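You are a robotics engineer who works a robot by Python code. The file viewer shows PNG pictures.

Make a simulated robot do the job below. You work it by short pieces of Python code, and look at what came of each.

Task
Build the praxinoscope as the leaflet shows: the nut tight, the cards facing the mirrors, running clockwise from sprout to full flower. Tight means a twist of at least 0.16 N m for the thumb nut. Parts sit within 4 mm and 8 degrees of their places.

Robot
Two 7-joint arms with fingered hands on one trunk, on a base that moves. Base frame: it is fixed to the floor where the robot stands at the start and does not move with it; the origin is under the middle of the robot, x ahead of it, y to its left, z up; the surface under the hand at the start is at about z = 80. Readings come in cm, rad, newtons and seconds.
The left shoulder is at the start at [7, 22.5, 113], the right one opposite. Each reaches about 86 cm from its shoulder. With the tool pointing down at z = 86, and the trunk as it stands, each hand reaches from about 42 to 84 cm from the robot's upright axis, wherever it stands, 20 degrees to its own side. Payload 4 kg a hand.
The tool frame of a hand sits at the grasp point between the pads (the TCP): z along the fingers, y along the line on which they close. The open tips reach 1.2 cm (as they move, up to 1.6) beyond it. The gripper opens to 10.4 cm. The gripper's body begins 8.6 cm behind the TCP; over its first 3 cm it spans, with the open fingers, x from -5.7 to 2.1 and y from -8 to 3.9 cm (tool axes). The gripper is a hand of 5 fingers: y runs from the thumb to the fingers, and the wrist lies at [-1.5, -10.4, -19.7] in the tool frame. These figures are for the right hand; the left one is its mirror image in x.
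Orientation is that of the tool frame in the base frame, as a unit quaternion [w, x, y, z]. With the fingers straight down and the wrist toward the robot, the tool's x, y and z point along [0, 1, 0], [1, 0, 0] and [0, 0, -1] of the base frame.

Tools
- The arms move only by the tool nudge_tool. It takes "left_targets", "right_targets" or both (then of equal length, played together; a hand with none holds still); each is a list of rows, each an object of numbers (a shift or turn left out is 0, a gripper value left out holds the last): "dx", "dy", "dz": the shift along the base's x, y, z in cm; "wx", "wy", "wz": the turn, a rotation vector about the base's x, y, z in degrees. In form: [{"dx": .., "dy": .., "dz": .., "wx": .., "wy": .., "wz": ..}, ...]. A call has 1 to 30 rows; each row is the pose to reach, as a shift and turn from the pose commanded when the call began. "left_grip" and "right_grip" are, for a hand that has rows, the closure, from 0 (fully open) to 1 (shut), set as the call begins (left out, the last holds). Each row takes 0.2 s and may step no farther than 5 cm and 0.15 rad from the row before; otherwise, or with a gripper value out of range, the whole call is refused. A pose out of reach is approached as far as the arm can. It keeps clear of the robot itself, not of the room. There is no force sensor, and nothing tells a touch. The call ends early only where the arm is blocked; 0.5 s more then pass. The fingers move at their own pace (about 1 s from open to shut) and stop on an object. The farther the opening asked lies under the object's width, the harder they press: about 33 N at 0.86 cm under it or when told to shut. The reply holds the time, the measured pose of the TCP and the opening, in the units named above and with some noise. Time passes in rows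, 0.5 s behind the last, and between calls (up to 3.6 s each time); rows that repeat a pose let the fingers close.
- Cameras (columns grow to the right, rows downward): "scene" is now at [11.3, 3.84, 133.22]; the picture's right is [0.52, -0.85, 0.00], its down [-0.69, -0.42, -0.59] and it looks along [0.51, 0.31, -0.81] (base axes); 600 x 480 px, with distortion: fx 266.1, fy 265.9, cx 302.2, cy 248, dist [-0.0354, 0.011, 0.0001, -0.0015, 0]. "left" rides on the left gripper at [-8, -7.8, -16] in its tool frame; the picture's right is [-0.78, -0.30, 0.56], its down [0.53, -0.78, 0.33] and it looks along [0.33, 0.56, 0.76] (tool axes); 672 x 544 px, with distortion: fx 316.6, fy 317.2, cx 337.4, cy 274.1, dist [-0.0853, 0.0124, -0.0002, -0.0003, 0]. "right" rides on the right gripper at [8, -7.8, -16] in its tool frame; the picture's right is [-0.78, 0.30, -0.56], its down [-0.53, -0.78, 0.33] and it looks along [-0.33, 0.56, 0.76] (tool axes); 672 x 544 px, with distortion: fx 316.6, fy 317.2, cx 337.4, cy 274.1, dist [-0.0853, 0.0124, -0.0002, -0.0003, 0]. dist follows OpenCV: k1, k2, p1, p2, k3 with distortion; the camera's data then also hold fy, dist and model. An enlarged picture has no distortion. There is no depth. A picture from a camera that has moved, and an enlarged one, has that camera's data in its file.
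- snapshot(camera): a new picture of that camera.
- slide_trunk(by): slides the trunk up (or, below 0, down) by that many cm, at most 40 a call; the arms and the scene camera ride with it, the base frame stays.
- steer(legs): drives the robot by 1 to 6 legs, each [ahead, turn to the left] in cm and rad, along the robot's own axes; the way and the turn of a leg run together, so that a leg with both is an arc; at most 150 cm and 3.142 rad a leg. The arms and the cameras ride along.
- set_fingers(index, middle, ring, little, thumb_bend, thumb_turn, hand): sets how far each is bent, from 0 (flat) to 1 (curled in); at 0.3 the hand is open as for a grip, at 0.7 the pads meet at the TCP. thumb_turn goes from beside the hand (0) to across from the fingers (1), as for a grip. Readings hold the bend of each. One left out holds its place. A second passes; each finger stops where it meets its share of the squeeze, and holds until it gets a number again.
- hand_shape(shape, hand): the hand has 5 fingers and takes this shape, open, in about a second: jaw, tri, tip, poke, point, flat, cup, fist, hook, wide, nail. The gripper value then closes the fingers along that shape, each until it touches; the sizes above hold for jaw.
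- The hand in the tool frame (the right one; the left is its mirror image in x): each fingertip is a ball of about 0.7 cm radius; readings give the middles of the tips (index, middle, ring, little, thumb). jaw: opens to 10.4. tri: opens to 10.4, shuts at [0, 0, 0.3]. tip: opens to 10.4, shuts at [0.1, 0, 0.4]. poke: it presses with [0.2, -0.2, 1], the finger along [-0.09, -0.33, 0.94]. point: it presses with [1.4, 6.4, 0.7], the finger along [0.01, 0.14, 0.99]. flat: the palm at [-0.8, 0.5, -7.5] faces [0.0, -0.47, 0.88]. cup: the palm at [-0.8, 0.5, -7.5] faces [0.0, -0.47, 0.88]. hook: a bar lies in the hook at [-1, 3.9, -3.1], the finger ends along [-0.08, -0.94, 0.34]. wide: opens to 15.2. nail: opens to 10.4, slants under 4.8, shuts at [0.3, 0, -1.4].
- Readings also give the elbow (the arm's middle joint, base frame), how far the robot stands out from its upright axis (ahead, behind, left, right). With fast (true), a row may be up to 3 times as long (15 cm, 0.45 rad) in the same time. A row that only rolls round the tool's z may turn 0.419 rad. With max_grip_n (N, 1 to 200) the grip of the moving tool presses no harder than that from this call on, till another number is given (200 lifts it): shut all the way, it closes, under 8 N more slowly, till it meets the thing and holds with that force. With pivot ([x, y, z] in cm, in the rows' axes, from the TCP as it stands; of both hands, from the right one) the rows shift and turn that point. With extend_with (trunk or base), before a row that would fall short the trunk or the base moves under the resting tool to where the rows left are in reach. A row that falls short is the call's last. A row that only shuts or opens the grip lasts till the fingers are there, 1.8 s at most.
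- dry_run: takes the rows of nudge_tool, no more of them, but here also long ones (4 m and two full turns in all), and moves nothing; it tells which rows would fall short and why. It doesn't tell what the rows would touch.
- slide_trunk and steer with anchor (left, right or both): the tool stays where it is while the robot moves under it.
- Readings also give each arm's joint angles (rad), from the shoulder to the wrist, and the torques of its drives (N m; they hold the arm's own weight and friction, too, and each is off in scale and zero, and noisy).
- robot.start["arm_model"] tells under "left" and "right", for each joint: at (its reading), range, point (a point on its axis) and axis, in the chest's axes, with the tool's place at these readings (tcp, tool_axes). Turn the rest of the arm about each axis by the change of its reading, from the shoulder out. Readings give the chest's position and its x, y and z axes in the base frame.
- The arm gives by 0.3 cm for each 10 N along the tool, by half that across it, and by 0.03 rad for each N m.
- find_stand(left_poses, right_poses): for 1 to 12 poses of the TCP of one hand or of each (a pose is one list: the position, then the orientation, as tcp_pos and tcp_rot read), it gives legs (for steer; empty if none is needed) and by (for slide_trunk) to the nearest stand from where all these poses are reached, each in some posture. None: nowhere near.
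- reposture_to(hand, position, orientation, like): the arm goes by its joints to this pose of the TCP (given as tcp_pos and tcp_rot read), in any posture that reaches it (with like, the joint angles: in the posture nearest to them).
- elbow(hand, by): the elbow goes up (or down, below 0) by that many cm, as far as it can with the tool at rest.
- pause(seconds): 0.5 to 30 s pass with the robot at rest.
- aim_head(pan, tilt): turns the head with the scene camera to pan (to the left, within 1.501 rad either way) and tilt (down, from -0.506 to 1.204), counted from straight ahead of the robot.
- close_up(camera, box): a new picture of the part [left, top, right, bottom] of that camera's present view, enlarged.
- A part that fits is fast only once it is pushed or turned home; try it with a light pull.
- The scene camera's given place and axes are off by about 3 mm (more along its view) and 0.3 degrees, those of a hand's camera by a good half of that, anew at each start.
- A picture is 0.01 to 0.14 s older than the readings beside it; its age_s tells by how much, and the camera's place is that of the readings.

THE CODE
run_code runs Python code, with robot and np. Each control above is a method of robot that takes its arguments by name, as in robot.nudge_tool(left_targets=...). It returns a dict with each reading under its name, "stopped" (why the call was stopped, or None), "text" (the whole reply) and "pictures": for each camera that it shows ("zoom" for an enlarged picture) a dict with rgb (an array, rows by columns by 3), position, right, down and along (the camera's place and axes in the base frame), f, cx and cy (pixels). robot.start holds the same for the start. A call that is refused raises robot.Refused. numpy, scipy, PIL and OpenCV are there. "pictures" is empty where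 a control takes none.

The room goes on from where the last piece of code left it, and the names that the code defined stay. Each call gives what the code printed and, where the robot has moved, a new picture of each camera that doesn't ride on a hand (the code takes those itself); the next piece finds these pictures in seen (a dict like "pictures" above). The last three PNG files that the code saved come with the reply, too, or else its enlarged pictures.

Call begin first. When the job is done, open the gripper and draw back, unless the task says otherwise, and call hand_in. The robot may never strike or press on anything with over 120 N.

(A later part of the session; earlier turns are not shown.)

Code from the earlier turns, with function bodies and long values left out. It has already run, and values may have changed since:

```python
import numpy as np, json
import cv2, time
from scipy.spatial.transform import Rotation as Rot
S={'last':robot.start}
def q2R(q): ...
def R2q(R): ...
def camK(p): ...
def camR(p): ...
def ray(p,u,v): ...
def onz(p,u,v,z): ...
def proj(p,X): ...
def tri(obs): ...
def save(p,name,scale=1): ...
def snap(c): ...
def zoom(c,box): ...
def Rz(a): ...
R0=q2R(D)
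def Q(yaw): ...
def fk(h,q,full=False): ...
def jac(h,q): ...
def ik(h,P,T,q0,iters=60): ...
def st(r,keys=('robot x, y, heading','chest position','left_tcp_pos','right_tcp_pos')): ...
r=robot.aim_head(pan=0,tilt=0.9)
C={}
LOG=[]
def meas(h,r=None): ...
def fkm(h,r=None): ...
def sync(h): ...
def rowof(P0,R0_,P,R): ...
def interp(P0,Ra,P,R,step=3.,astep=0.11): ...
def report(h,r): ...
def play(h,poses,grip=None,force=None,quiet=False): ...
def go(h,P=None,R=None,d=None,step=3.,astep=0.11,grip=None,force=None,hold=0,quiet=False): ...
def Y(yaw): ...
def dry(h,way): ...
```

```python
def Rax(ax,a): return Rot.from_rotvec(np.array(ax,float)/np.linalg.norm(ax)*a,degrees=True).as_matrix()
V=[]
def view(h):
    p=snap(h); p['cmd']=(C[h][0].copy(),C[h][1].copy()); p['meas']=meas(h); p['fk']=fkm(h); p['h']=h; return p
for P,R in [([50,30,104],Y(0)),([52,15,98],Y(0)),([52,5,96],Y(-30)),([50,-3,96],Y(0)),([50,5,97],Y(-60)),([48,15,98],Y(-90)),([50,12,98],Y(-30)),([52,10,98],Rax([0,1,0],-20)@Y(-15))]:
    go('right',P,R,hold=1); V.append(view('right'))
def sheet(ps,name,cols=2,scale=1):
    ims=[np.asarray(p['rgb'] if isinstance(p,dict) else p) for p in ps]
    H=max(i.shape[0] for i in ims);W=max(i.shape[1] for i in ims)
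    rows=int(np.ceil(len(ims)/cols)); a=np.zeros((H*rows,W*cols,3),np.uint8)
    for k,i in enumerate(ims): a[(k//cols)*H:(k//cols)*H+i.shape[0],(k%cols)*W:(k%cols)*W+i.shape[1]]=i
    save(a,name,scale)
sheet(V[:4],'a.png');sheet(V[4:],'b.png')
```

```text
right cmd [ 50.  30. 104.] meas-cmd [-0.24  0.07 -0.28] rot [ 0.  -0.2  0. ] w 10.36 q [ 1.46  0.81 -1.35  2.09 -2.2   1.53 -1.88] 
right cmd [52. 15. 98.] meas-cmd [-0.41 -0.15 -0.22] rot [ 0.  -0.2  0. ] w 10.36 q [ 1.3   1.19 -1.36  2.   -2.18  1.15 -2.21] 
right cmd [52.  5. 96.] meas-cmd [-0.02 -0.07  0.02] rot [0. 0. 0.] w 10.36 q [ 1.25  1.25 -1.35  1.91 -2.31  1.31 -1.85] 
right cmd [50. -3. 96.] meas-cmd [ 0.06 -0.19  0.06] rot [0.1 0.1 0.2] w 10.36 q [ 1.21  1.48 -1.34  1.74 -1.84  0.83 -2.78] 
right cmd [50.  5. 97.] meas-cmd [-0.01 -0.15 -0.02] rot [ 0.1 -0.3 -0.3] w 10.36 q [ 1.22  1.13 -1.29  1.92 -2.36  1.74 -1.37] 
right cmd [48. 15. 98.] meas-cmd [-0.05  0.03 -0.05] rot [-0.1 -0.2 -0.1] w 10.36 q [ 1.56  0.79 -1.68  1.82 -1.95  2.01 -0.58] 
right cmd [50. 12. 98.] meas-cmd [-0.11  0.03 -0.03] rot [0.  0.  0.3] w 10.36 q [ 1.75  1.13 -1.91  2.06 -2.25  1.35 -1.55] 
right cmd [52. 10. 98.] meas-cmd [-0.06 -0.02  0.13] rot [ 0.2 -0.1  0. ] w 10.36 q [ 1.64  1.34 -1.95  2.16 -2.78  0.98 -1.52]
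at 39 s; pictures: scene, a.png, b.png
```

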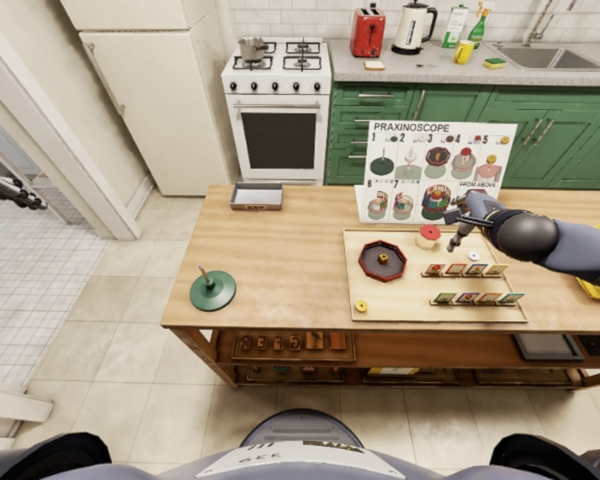

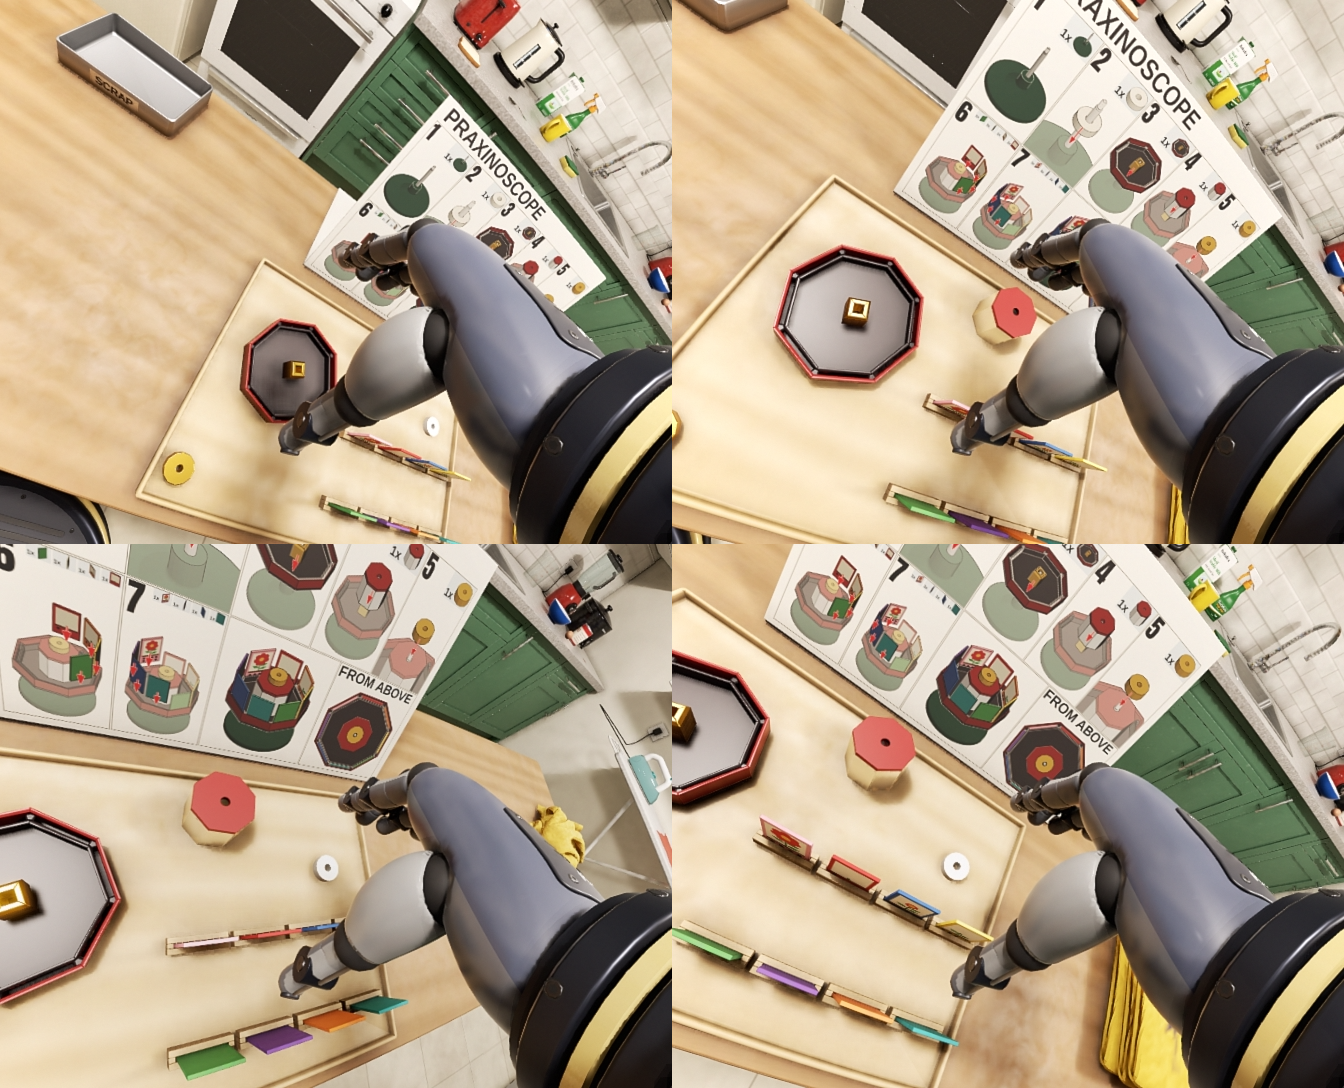

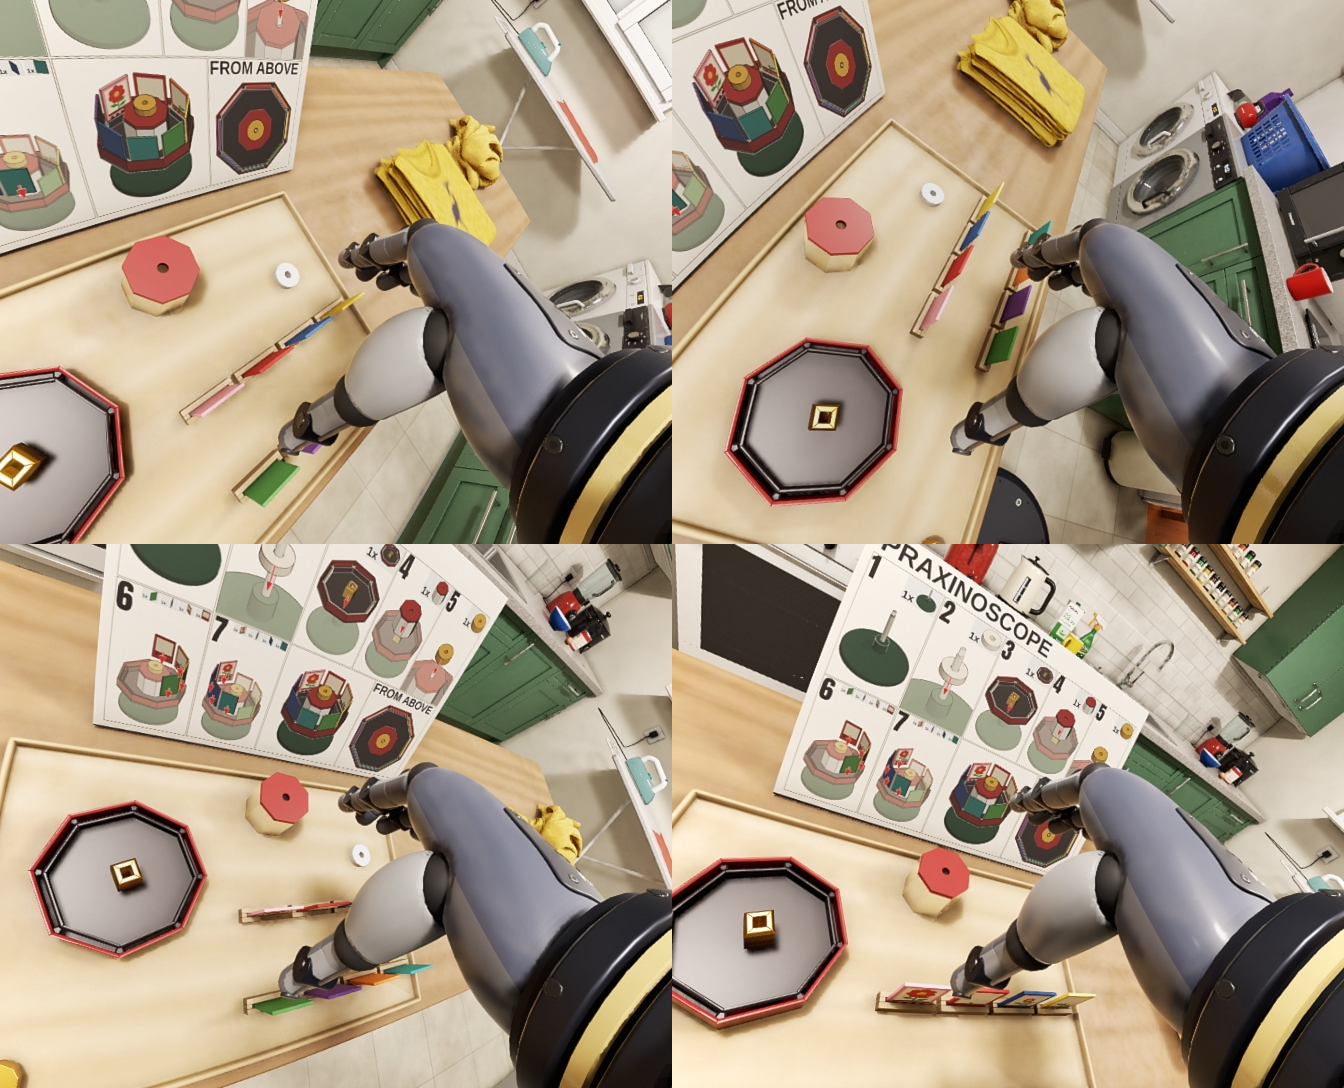

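```python
for p in V:
    P,R=p['meas']; print(R.T@(np.array(p['position'])-P), (R.T@camR(p).T).T[2], np.round(p['fk'][0]-p['cmd'][0],2), np.round(p['meas'][0]-p['cmd'][0],2))
sift=cv2.SIFT_create(4000,contrastThreshold=0.02)
HM={}
m=np.full((544,672),255,np.uint8)
cv2.fillPoly(m,[np.array([(330,245),(410,210),(470,222),(600,340),(672,335),(672,544),(500,544),(500,470),(440,400),(350,435),(290,465),(268,435),(340,365),(400,295),(335,285)])],0)
HM['right']=m; HM['left']=m[:,::-1].copy(); HM['scene']=None
def feats(p):
    if 'kp' not in p:
        g=cv2.cvtColor(np.asarray(p['rgb']).astype(np.uint8),cv2.COLOR_RGB2GRAY)
        g2=cv2.resize(g,None,fx=2,fy=2,interpolation=cv2.INTER_CUBIC)
        mk=HM.get(p.get('h')) if not p.get('zoom') else None
        if mk is not None: mk=cv2.resize(mk,None,fx=2,fy=2,interpolation=cv2.INTER_NEAREST)
        k,d=sift.detectAndCompute(g2,mk)
        uv=(np.array([a.pt for a in k])-0.25-0.5)/2
        K,ds=camK(p); n=cv2.undistortPointsIter(uv[:,None,:],K,ds,None,None,(3,50,1e-9))[:,0]
        p['kp']=uv;p['n']=n;p['des']=np.sqrt(d/d.sum(1,keepdims=True))
    return p
bf=cv2.BFMatcher()
def tracks(VS,tol=0.012):
    par={}
    def find(a):
        while par.setdefault(a,a)!=a: a=par[a]
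        return a
    for i in range(len(VS)):
        for j in range(i+1,len(VS)):
            a,b=feats(VS[i]),feats(VS[j])
            ms=[x for x,y in bf.knnMatch(a['des'],b['des'],k=2) if x.distance<0.75*y.distance]
            t=np.array(b['position'])-a['position']
            for x in ms:
                ra=camR(a).T@np.r_[a['n'][x.queryIdx],1];rb=camR(b).T@np.r_[b['n'][x.trainIdx],1]
                n=np.cross(t,ra);n/=np.linalg.norm(n)+1e-9
                if abs(n@rb)/np.linalg.norm(rb)<tol*2: par[find((i,x.queryIdx))]=find((j,x.trainIdx))
    G={}
    for k in list(par): G.setdefault(find(k),[]).append(k)
    out=[]
    for g in G.values():
        if len(g)<3 or len({i for i,_ in g})!=len(g): continue
        X,e=tri([(VS[i],*VS[i]['kp'][k]) for i,k in g])
        ds=[np.linalg.norm(X-VS[i]['position']) for i,k in g]
        if max(np.array(e)/ds)<tol*1.5 and min(ds)>8 and max(ds)<400: out.append((X,g))
    return out
TR=tracks(V); print(len(TR), np.bincount([i for X,g in TR for i,k in g]))
```

```text
[  7.86   -7.745 -16.092] [-0.333  0.557  0.761] [-0.35 -0.07 -0.17] [-0.24  0.07 -0.28]
[  7.97   -7.695 -15.972] [-0.333  0.555  0.762] [-0.43 -0.28 -0.13] [-0.41 -0.15 -0.22]
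[  8.001  -7.621 -16.05 ] [-0.334  0.556  0.761] [-0.09 -0.18  0.13] [-0.02 -0.07  0.02]
[  7.914  -7.7   -15.958] [-0.335  0.556  0.761] [ 0.   -0.3   0.11] [ 0.06 -0.19  0.06]
[  8.038  -7.845 -16.116] [-0.334  0.555  0.762] [ 0.01 -0.17  0.08] [-0.01 -0.15 -0.02]
[  7.998  -7.734 -15.814] [-0.335  0.553  0.763] [-0.04 -0.1   0.03] [-0.05  0.03 -0.05]
[  7.94   -7.612 -16.07 ] [-0.338  0.554  0.761] [-0.16 -0.12  0.15] [-0.11  0.03 -0.03]
[  7.905  -7.727 -16.027] [-0.333  0.554  0.762] [-0.04 -0.04  0.14] [-0.06 -0.02  0.13]
1137 [260 611 694 690 339 205 750 654]
at 39 s; pictures: none, as the robot has not moved
```

```python
from scipy.sparse import lil_matrix
def BA(VS,TR,sp=0.07,sr=0.1,verbose=True,maxpts=900):
    rs=np.random.RandomState(0)
    if len(TR)>maxpts:
        sc=np.array([len(g)+3*len({VS[i]['h'] for i,k in g})+rs.rand()*3 for X,g in TR]); TR=[TR[i] for i in np.argsort(-sc)[:maxpts]]
    hs=sorted({p['h'] for p in VS}); nv=len(VS); nh=len(hs); hi=np.array([hs.index(p['h']) for p in VS])
    vi=np.array([i for X,g in TR for i,k in g]); pi=np.array([j for j,(X,g) in enumerate(TR) for _ in g])
    n=np.array([VS[i]['n'][k] for X,g in TR for i,k in g]); f=np.array([VS[i]['f'] for i in vi])
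    Rc=np.array([camR(p) for p in VS]); Rc=np.array([Rot.from_matrix(a).as_matrix() for a in Rc]); Pc=np.array([p['position'] for p in VS],float)
    def cams(x):
        H=x[:6*nh].reshape(nh,6)[hi]+x[6*nh:6*nh+6*nv].reshape(nv,6)
        return Pc+np.einsum('nji,nj->ni',Rc,H[:,:3]), Rot.from_rotvec(H[:,3:],degrees=True).as_matrix()@Rc
    w=np.ones(len(vi))
    def res(x):
        P,R=cams(x); X=x[6*nh+6*nv:].reshape(-1,3)
        Xc=np.einsum('nij,nj->ni',R[vi],X[pi]-P[vi])
        e=(Xc[:,:2]/Xc[:,2:]-n)*f[:,None]/0.4*w[:,None]
        return np.r_[e.ravel(),(x[:6*nh].reshape(nh,6)/[.3,.3,.3,.3,.3,.3]).ravel(),(x[6*nh:6*nh+6*nv].reshape(nv,6)/[sp,sp,sp,sr,sr,sr]).ravel()]
    x=np.r_[np.zeros(6*nh+6*nv),np.array([X for X,g in TR]).ravel()]; nc=6*nh+6*nv; N=len(vi)
    import scipy.sparse as sps, scipy.sparse.linalg as spl
    for it in range(14):
        w[:]=1; e=np.linalg.norm(res(x)[:2*N].reshape(-1,2),axis=1)
        s=10 if it<3 else 2
        w[:]=1/np.sqrt(1+(e/s)**2)
        r0=res(x); rows=[];cols=[];vals=[]
        ar=np.arange(N)
        for k in range(6):
            dx=np.zeros_like(x); dx[6*nh+k:nc:6]=1e-4; d=((res(x+dx)-r0)/1e-4)[:2*N].reshape(-1,2)
            for a in range(2):
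                rows+=[2*ar+a]*2; cols+=[6*nh+6*vi+k,6*hi[vi]+k]; vals+=[d[:,a]]*2
        for k in range(3):
            dx=np.zeros_like(x); dx[nc+k::3]=1e-4; d=((res(x+dx)-r0)/1e-4)[:2*N].reshape(-1,2)
            for a in range(2): rows.append(2*ar+a); cols.append(nc+3*pi+k); vals.append(d[:,a])
        rows.append(2*N+np.arange(nc));cols.append(np.arange(nc));vals.append(1/np.r_[np.tile([.3]*6,nh),np.tile([sp]*3+[sr]*3,nv)])
        J=sps.csr_matrix((np.concatenate(vals),(np.concatenate(rows),np.concatenate(cols))),shape=(len(r0),len(x)))
        A=(J.T@J+1e-4*sps.eye(len(x))).tocsc()
        x=x-spl.spsolve(A,J.T@r0)
    w[:]=1; e=np.linalg.norm(res(x)[:2*N].reshape(-1,2),axis=1)*0.4
    H=x[:6*nh].reshape(nh,6); Dv=x[6*nh:nc].reshape(nv,6)
    lu=spl.splu(A); sd=np.sqrt([lu.solve(np.eye(len(x),1,-k))[k,0] for k in range(6*nh)]).reshape(nh,6)
    if verbose: print('median px',np.median(e),'p90',np.percentile(e,90)); print(hs,H,'\nsd',sd); print(Dv)
    P,R=cams(x)
    return dict(zip(hs,H)),P,R,x[nc:].reshape(-1,3),TR
Hc,Pb,Rb,Xb,_=BA(V,TR)
```

```text
median px 0.16987487889956332 p90 0.5314504920080836
['right'] [[-0.105 -0.077  0.017 -0.057 -0.074  0.07 ]] 
sd [[0.113 0.08  0.14  0.094 0.082 0.108]]
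[[-0.03   0.022  0.012  0.004  0.025  0.01 ]
 [ 0.084 -0.038 -0.014 -0.013 -0.02   0.001]
 [ 0.048  0.097  0.056  0.076  0.043 -0.031]
 [ 0.027 -0.057 -0.017 -0.039 -0.004  0.054]
 [-0.021  0.008  0.048 -0.007 -0.038  0.083]
 [ 0.05  -0.071 -0.064 -0.048  0.021  0.034]
 [-0.1    0.033 -0.032  0.    -0.017 -0.107]
 [-0.065  0.002  0.013  0.021 -0.019 -0.036]]
at 39 s; pictures: none, as the robot has not moved
```

```python
CAMT={'left':np.array([-8,-7.8,-16.]),'right':np.array([8,-7.8,-16.])}
CAMR={'left':Rot.from_matrix(np.array([[-0.78,-0.30,0.56],[0.53,-0.78,0.33],[0.334,0.555,0.762]])).as_matrix(),'right':Rot.from_matrix(np.array([[-0.78,0.30,-0.56],[-0.53,-0.78,0.33],[-0.334,0.555,0.762]])).as_matrix()}
SP=np.array([43.8,68.2])
def chest():
    r=S['last']; return np.array(r['chest position']),np.array(r['chest axes']).T
def ikw(h,P,R,q0=None,it=40):
    c,A=chest(); q,e,mg,pts=ik(h,A.T@(np.array(P)-c),A.T@R,S['last'][h+'_joint angles'] if q0 is None else q0,it)
    return q,e,mg,pts@A.T+c
rs=np.random.RandomState(1); res_=[]
tg=np.r_[SP,90]
t0=time.time()
while time.time()-t0<40:
    az=np.radians(rs.uniform(-110,-50)); el=np.radians(rs.uniform(10,35)); dist=rs.uniform(22,34)
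    dv=np.array([np.cos(az)*np.cos(el),np.sin(az)*np.cos(el),-np.sin(el)]); c=tg-dist*dv
    u,v=rs.uniform(420,580),rs.uniform(110,430)
    dc=np.array([(u-337)/316,(v-274)/316,1]);dc/=np.linalg.norm(dc); dt=CAMR['left'].T@dc
    ax=np.cross(dt,dv); R=Rax(dv,rs.uniform(-180,180))@Rot.from_rotvec(ax/np.linalg.norm(ax)*np.arccos(dt@dv)).as_matrix()
    P=c-R@CAMT['left']; Wp=P+R@np.array([1.5,-10.4,-19.7])
    if P[2]<88 or Wp[2]<92 or np.linalg.norm(P[:2]-SP)<19 or R[2,2]>0: continue
    q,e,mg,pts=ikw('left',P,R,it=30)
    if e<0.2 and mg>0.3: res_.append((mg,np.degrees(az),np.degrees(el),dist,u,v,P,R,q,pts[3]))
print(len(res_))
res_.sort(key=lambda a:a[1]+a[2])
for a in res_[:14]: print(np.round(a[:6],1),np.round(a[6],0),np.round(a[7][:,2],2),np.round(a[8],1),np.round(a[9]))
```

```text
965
[   0.4 -108.3   27.    32.7  541.1  409.2] [44. 87. 89.] [-0.24 -0.87 -0.42] [ 0.6  1.1 -0.5  1.2  1.6 -1.6  1. ] [ 14.  95. 108.]
[   0.3 -107.1   26.2   33.8  524.6  358.2] [44. 87. 91.] [-0.31 -0.9  -0.31] [ 0.6  1.  -0.5  1.   1.8 -1.7  0.8] [ 15.  95. 109.]
[  0.3 -99.4  19.3  33.4 569.8 345.3] [39. 88. 88.] [-0.28 -0.93 -0.23] [ 0.4  1.1 -0.4  1.1  1.8 -1.7  0.9] [ 11.  96. 108.]
[   0.3 -102.3   23.    33.   530.8  420.7] [40. 87. 91.] [-0.11 -0.91 -0.4 ] [ 0.5  1.2 -0.5  1.3  1.8 -1.7  1.5] [ 11.  97. 111.]
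[   0.4 -103.1   24.3   33.7  526.5  368.7] [47. 87. 88.] [-0.28 -0.91 -0.31] [ 0.5  0.9 -0.3  0.9  1.7 -1.6  0.4] [ 16.  92. 105.]
[   0.5 -109.3   31.3   32.7  547.2  410.1] [54. 85. 90.] [-0.29 -0.82 -0.48] [ 0.8  0.7 -0.3  0.6  1.7 -1.6 -0.2] [ 23.  89. 106.]
[   0.5 -107.7   30.2   34.   507.8  417.8] [47. 87. 91.] [-0.17 -0.88 -0.44] [ 0.5  1.  -0.4  1.2  1.6 -1.5  1. ] [ 14.  95. 108.]
[  0.3 -99.5  23.   33.7 574.  315.8] [40. 89. 89.] [-0.35 -0.89 -0.28] [ 0.5  1.1 -0.4  1.1  1.8 -1.7  0.7] [ 12.  96. 108.]
[   0.4 -103.1   26.9   32.6  578.   393.1] [42. 88. 89.] [-0.25 -0.86 -0.44] [ 0.4  1.1 -0.4  1.2  1.7 -1.6  1. ] [ 11.  96. 109.]
[  0.3 -95.8  20.2  32.9 574.6 417.9] [36. 87. 90.] [-0.1  -0.93 -0.36] [ 0.3  1.3 -0.4  1.4  1.8 -1.7  1.5] [  8.  98. 112.]
[   0.5 -104.    28.6   32.2  552.3  401.1] [50. 86. 88.] [-0.23 -0.86 -0.45] [ 0.5  0.8 -0.2  0.9  1.6 -1.5  0.2] [ 16.  91. 104.]
[  0.3 -89.1  13.9  33.8 532.3 317.8] [34. 85. 91.] [-0.02 -1.   -0.01] [-0.   1.2 -0.1  1.3  2.1 -1.7  1.3] [  5.  97. 109.]
[   0.4 -104.    29.6   31.8  568.3  367.6] [41. 87. 90.] [-0.29 -0.85 -0.43] [ 0.5  1.1 -0.5  1.3  1.7 -1.6  1. ] [ 12.  97. 110.]
[  0.5 -97.7  23.4  33.  541.7 398.1] [52. 86. 89.] [-0.16 -0.92 -0.36] [ 0.6  0.7 -0.   0.6  1.7 -1.6 -0.3] [ 20.  88. 102.]
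at 39 s; pictures: none, as the robot has not moved
```

```python
p=seen['scene']
print('frame',onz(p,140,238,0),onz(p,100,238,0),'fridge',onz(p,165,195,0),'left door',onz(p,50,410,0))
a=res_[3]; LVP,LVR=a[6].copy(),a[7].copy(); print(LVP,LVR, LVP+LVR@np.array([1.5,-10.4,-19.7]), LVP+LVR@CAMT['left'])
dry('left',[([42,92,104],Rz(-60)@R0),(LVP+[0,3,6],LVR),(LVP,LVR)])
```

```text
frame [129.105 160.829   0.   ] [128.7   189.823   0.   ] fridge [175.247 158.531   0.   ] left door [ 23.542 161.942   0.   ]
[39.612 86.912 90.724] [[-0.986 -0.124 -0.113]
 [ 0.052  0.41  -0.911]
 [ 0.159 -0.904 -0.398]] [ 41.642 100.663 108.197] [ 50.269  97.863 102.864]
every row is in reach
left fingertips at the last pose, as now bent (base frame): [[39.4, 89.0, 85.3], [37.7, 89.0, 85.5], [36.1, 89.5, 85.8], [34.9, 91.2, 87.1], [40.3, 84.3, 96.0]]
at 39 s; pictures: scene
```

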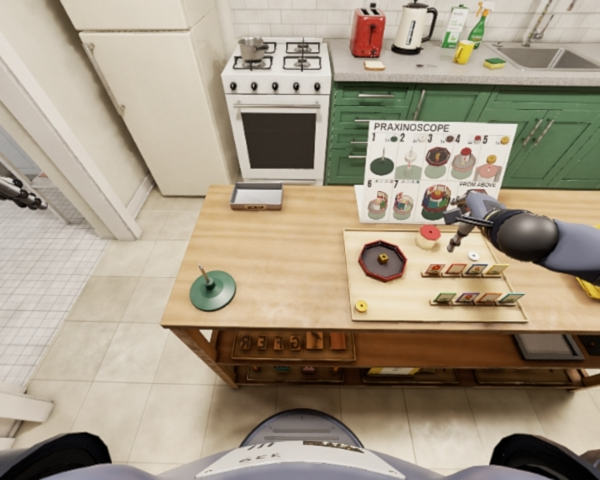

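```python
def sview():
    p=snap('scene'); p['h']='scene'; return p
V.append(sview())
for P,R in [([45,80,104],Y(-20)),([45,65,104],Y(-30)),([45,80,104],Y(-60)),([42,92,104],Y(-60)),(LVP+[0,3,6],LVR),(LVP,LVR)]:
    go('left',P,R,hold=1); V.append(view('left'))
sheet(V[-6:],'a.png',3,0.8)
go('right',[50,25,103],0,quiet=True)
for P,R in [([50,42,102],Y(10)),([48,55,102],Y(30)),([46,60,100],Y(55)),([46,66,102],Y(15))]:
    go('right',P,R,hold=1); V.append(view('right'))
sheet(V[-4:],'b.png')
r=robot.aim_head(pan=0.35,tilt=0.85);S['last']=r; V.append(sview())
```

```text
left cmd [ 45.  80. 104.] meas-cmd [ 0.   -0.08  0.38] rot [0.1 0.1 0. ] w 10.38 q [ 0.43  1.12 -0.08  2.04  1.24 -1.44  0.14] 
left cmd [ 45.  65. 104.] meas-cmd [-0.28 -0.13  0.14] rot [ 0.2 -0.  -0.1] w 10.38 q [ 0.74  0.83 -0.44  2.18  1.08 -1.61  0.33] 
left cmd [ 45.  80. 104.] meas-cmd [ 0.   -0.4   0.22] rot [ 0.2 -0.2 -0.1] w 10.38 q [ 0.62  1.05 -0.19  1.76  1.62 -1.6  -0.65] 
left cmd [ 42.  92. 104.] meas-cmd [ 0.1   0.03 -0.11] rot [ 0.2 -0.3 -0.1] w 10.38 q [ 0.42  1.21  0.02  1.52  1.76 -1.66 -0.98] 
left cmd [39.61 89.91 96.72] meas-cmd [0.03 0.03 0.09] rot [-0.2  0.3 -0.1] w 10.38 q [ 0.6   1.23 -0.46  1.28  1.75 -1.87  1.51] 
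left cmd [39.61 86.91 90.72] meas-cmd [-0.14  0.14  0.22] rot [-0.2  0.3 -0.3] w 10.38 q [ 0.48  1.18 -0.48  1.32  1.72 -1.73  1.52] 
right cmd [ 50.  42. 102.] meas-cmd [-0.15 -0.03 -0.23] rot [-0.1  0.1 -0.1] w 10.36 q [ 1.76  0.48 -1.79  1.94 -2.11  1.25 -1.69] 
right cmd [ 48.  55. 102.] meas-cmd [-0.01  0.18 -0.08] rot [-0.   0.2 -0.3] w 10.36 q [ 1.72  0.18 -1.74  1.73 -2.05  1.12 -1.92] 
right cmd [ 46.  60. 100.] meas-cmd [ 0.14  0.01 -0.1 ] rot [-0.1 -0.2 -0. ] w 10.36 q [ 1.66  0.12 -1.74  1.62 -1.91  0.88 -2.42] 
right cmd [ 46.  66. 102.] meas-cmd [-0.03 -0.02  0.2 ] rot [ 0.2  0.1 -0.1] w 10.36 q [ 1.67 -0.21 -1.64  1.41 -2.1   1.38 -1.69]
at 62 s; pictures: scene, a.png, b.png
```

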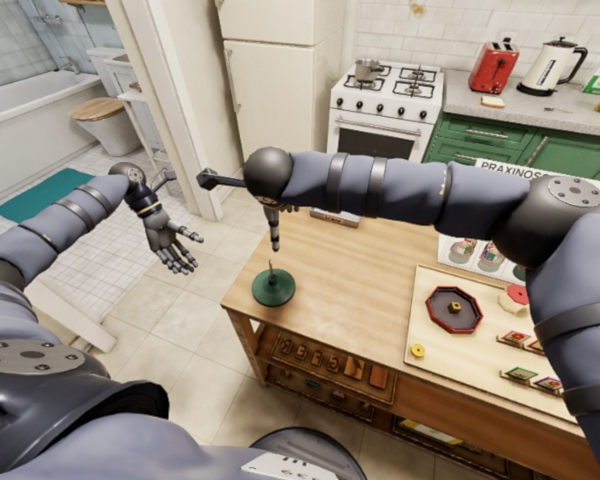

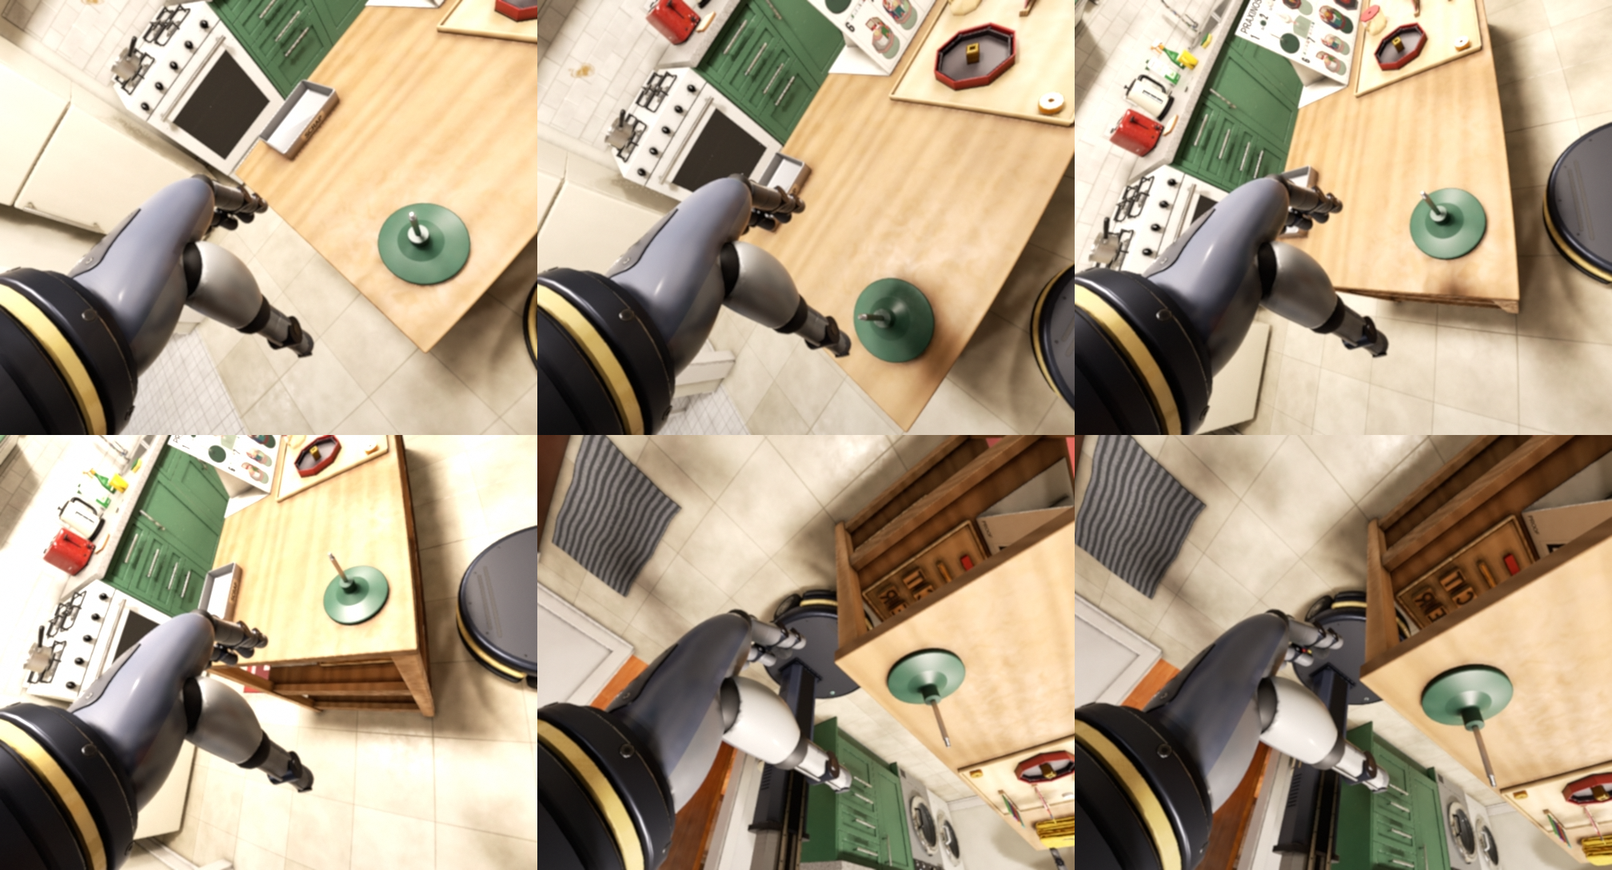

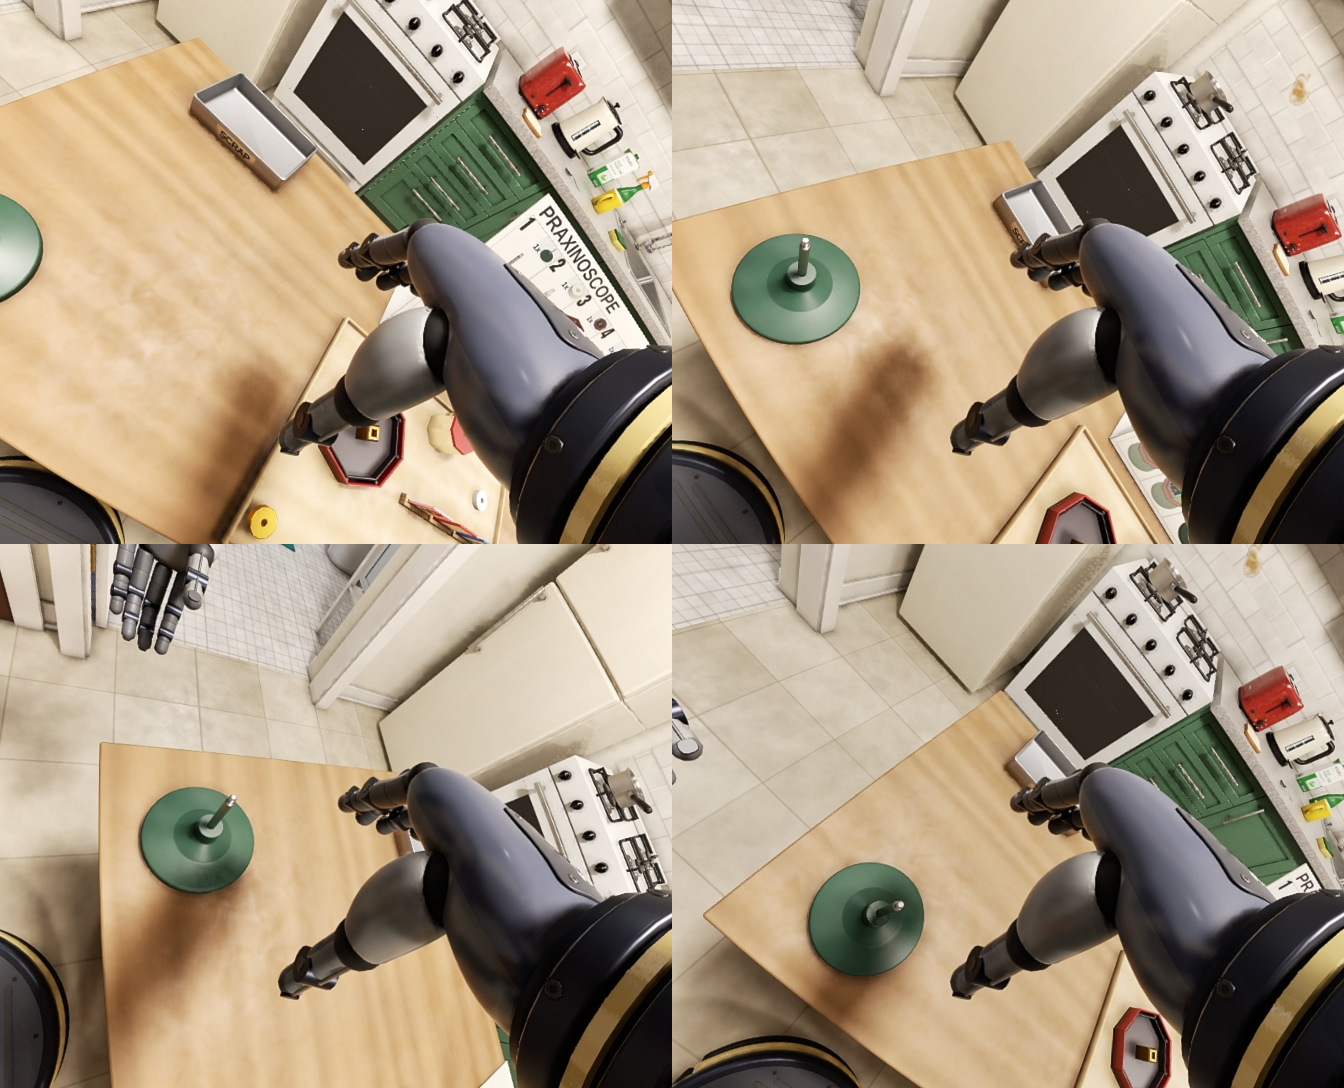

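```python
TR=tracks(V); print(len(TR), np.bincount([i for X,g in TR for i,k in g]))
Hc,Pb,Rb,Xb,TRb=BA(V,TR,maxpts=1500)
def corr(p,h):
    p=dict(p); H=Hc[h]; Rc=Rot.from_matrix(camR(p)).as_matrix()
    p['position']=np.array(p['position'])+Rc.T@H[:3]; R=Rot.from_rotvec(H[3:],degrees=True).as_matrix()@Rc
    p['right'],p['down'],p['along']=R; p['h']=h; return p
VB=[]
for p,P,R in zip(V,Pb,Rb):
    q=dict(p); q['position']=P; q['right'],q['down'],q['along']=R; VB.append(q)
def look(h,X,half=4.,full=None):
    """zoom round world point X, half-width in cm; returns corrected zoom picture"""
    f=full or corr(snap(h),h); uv=proj(f,X)[0]; d=np.linalg.norm(np.array(X)-f['position'])
    Xc=camR(f)@(np.array(X)-f['position']); s=half*f['f']/Xc[2]*(1+0.5*(Xc[0]**2+Xc[1]**2)/Xc[2]**2)*1.15
    Hh,Ww=f['rgb'].shape[:2]; s=max(s,Hh/12); sx=s*Ww/Hh
    box=[max(0,uv[0]-sx),max(0,uv[1]-s),min(Ww,uv[0]+sx),min(Hh,uv[1]+s)]
    z=corr(zoom(h,np.round(box)),h); z['zoom']=True; return z
def upright(p,X,half=4.,N=600,up=(0,0,1)):
    """virtual camera at p's place, centred on X, world-up upright"""
    X=np.array(X,float); c=np.array(p['position'],float); a=X-c; d=np.linalg.norm(a); a/=d
    r=np.cross(a,up); r/=np.linalg.norm(r); dn=np.cross(a,r); f=N/2/half*d
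    u,v=np.meshgrid(np.arange(N),np.arange(N))
    D=((u-N/2)/f)[...,None]*r+((v-N/2)/f)[...,None]*dn+a
    Xc=D@camR(p).T; x=Xc[...,0]/Xc[...,2]; y=Xc[...,1]/Xc[...,2]; K,k=camK(p)
    r2=x*x+y*y; g=1+k[0]*r2+k[1]*r2*r2
    xd=x*g+2*k[2]*x*y+k[3]*(r2+2*x*x); yd=y*g+k[2]*(r2+2*y*y)+2*k[3]*x*y
    im=cv2.remap(np.asarray(p['rgb']).astype(np.uint8),(K[0,0]*xd+K[0,2]).astype(np.float32),(K[1,1]*yd+K[1,2]).astype(np.float32),cv2.INTER_CUBIC)
    return dict(rgb=im,position=c,right=r,down=dn,along=a,f=f,cx=N/2,cy=N/2)
def draw(p,curves,col=(0,255,255),th=1):
    im=np.ascontiguousarray(p['rgb']).copy()
    for c in curves:
        uv=proj(p,c)
        if len(uv)==1: cv2.drawMarker(im,tuple(int(round(a)) for a in uv[0]),col,cv2.MARKER_CROSS,9,1)
        else: cv2.polylines(im,[np.round(uv*16).astype(np.int32)],False,col,th,cv2.LINE_AA,4)
    q=dict(p);q['rgb']=im;return q
def circ(c,r,n=48,a0=0,R=np.eye(3)):
    t=np.radians(a0)+np.linspace(0,2*np.pi,n+1); return np.array(c,float)+np.c_[r*np.cos(t),r*np.sin(t),0*t]@R.T
X=np.r_[SP,88.5]
Z=[look(h,X,5.5) for h in ['left','right','scene']]
print({k:v for k,v in Z[0].items() if k!='rgb'})
U=[upright(z,X,5.5) for z in Z]; sheet(U,'a.png',3)
```

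```text
1922 [532 705 695 709 339 214 747 696 342 171 243 261 204  22  21 488 341 146 421 165]
median px 0.19618901638707895 p90 0.7208061827262392
['left', 'right', 'scene'] [[ 0.138  0.026 -0.367 -0.013  0.043 -0.146]
 [ 0.077 -0.105  0.055  0.058 -0.103 -0.046]
 [ 0.108 -0.2   -0.329  0.196  0.044  0.118]] 
sd [[0.084 0.057 0.102 0.051 0.052 0.059]
 [0.065 0.054 0.088 0.046 0.041 0.053]
 [0.073 0.095 0.114 0.08  0.078 0.081]]
[[ 0.017  0.054  0.028  0.013  0.037 -0.023]
 [ 0.081  0.003 -0.05  -0.001 -0.009 -0.035]
 [ 0.033  0.107  0.013  0.106  0.04  -0.036]
 [-0.055 -0.013 -0.113 -0.029  0.013  0.016]
 [-0.043 -0.036  0.037  0.023 -0.053  0.081]
 [-0.002 -0.148 -0.009 -0.095  0.066 -0.045]
 [-0.099  0.015 -0.047  0.032 -0.013 -0.116]
 [-0.089 -0.028  0.002  0.049 -0.07  -0.03 ]
 [ 0.002  0.016 -0.03   0.006  0.02   0.003]
 [-0.031  0.004  0.013 -0.001 -0.023 -0.064]
 [-0.011 -0.033 -0.046  0.1    0.058  0.113]
 [-0.049  0.085 -0.037  0.066 -0.051 -0.061]
 [ 0.103 -0.012 -0.041 -0.026  0.023 -0.03 ]
 [-0.025 -0.042 -0.02  -0.077 -0.031 -0.022]
 [ 0.019 -0.001  0.111 -0.063  0.03   0.047]
 [-0.015  0.011  0.012 -0.012 -0.021 -0.01 ]
 [ 0.01  -0.017  0.028 -0.037  0.054  0.119]
 [ 0.058 -0.017  0.07  -0.087 -0.02   0.066]
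 [ 0.107  0.063  0.034  0.043 -0.036  0.01 ]
 [ 0.004 -0.027  0.012  0.015 -0.015  0.01 ]]
{'position': array([ 50.649,  98.247, 103.281]), 'right': array([ 0.736, -0.673, -0.076]), 'down': array([-0.469, -0.588,  0.659]), 'along': array([-0.489, -0.449, -0.748]), 'f': 831.7, 'cx': -175.8, 'cy': -79.3, 'age_s': 0.038, 'h': 'left', 'zoom': True}
at 62 s; pictures: a.png
```

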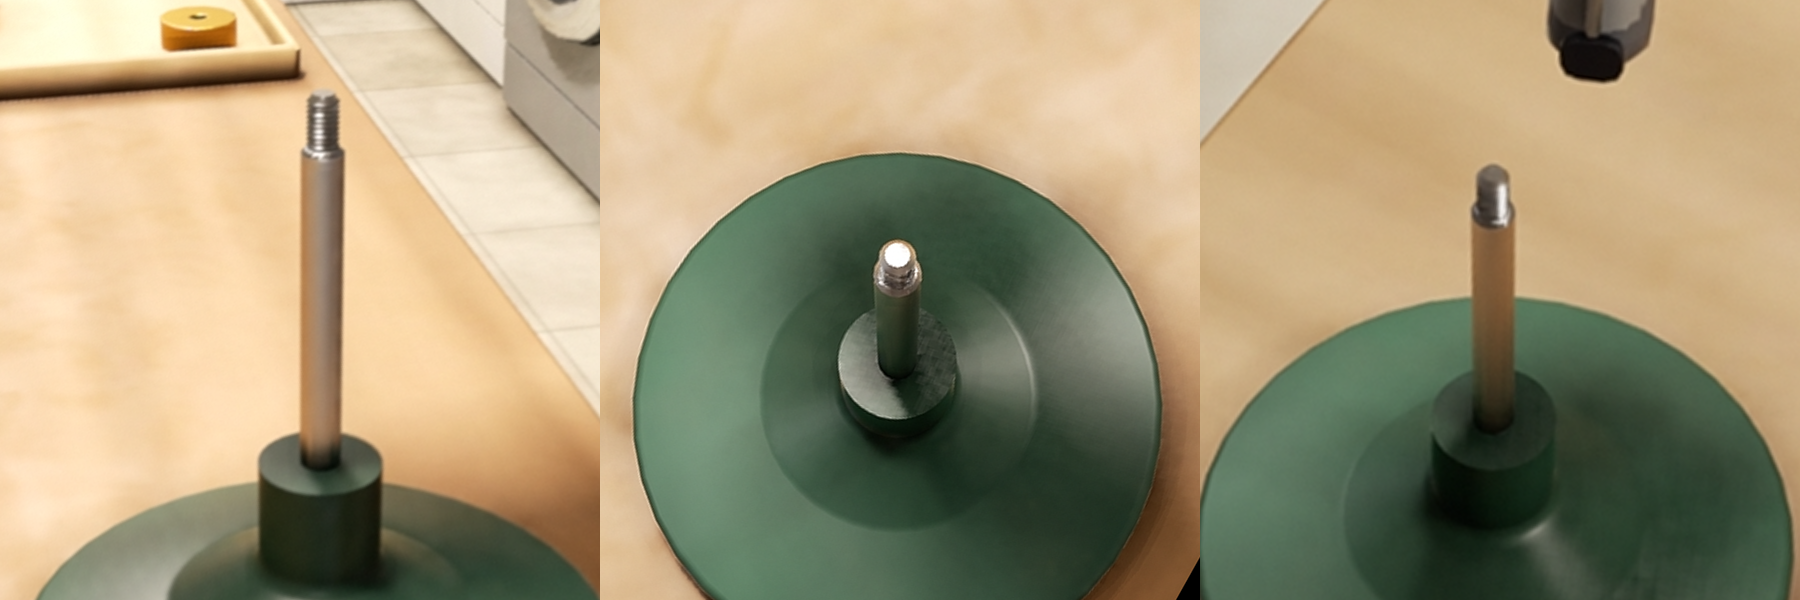

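```python
for n,px in dict(tip=[(323,95),(297.5,254.5),(293,174)],shoulder=[(323,153),(298,275),(293.5,214)],collar=[(320.5,463),(297.5,363),(293.5,420)]).items():
    print(n,tri([(U[i],*px[i]) for i in range(3)]))
# same with the bundle-adjusted full views
def multi(X,half,idx,name,curves=None,N=400,cols=4,views=None):
    views=views or VB
    us=[upright(views[i],X,half,N) for i in idx]
    sheet([draw(u,curves) if curves else u for u in us],name,cols); return us
uw=multi([55.5,-4.7,81.4],3,[2,3,4,5],'a.png')
up_=multi([61.3,8,84],5,[1,2,3,4,5,6,7,0],'b.png')
ud=multi([53.6,22.5,82],8,[1,5,6,7],'c.png',N=700,cols=2)
```

```text
tip (array([43.496, 68.289, 92.451]), [0.08567985281627453, 0.09548698501036336, 0.11536096192996945])
shoulder (array([43.48, 68.28, 91.36]), [0.07898389429213941, 0.10629026265079684, 0.12461443258938511])
collar (array([43.481, 68.298, 85.028]), [0.0640351447562553, 0.11459142100809724, 0.12910617401118096])
at 62 s; pictures: a.png, b.png, c.png
```

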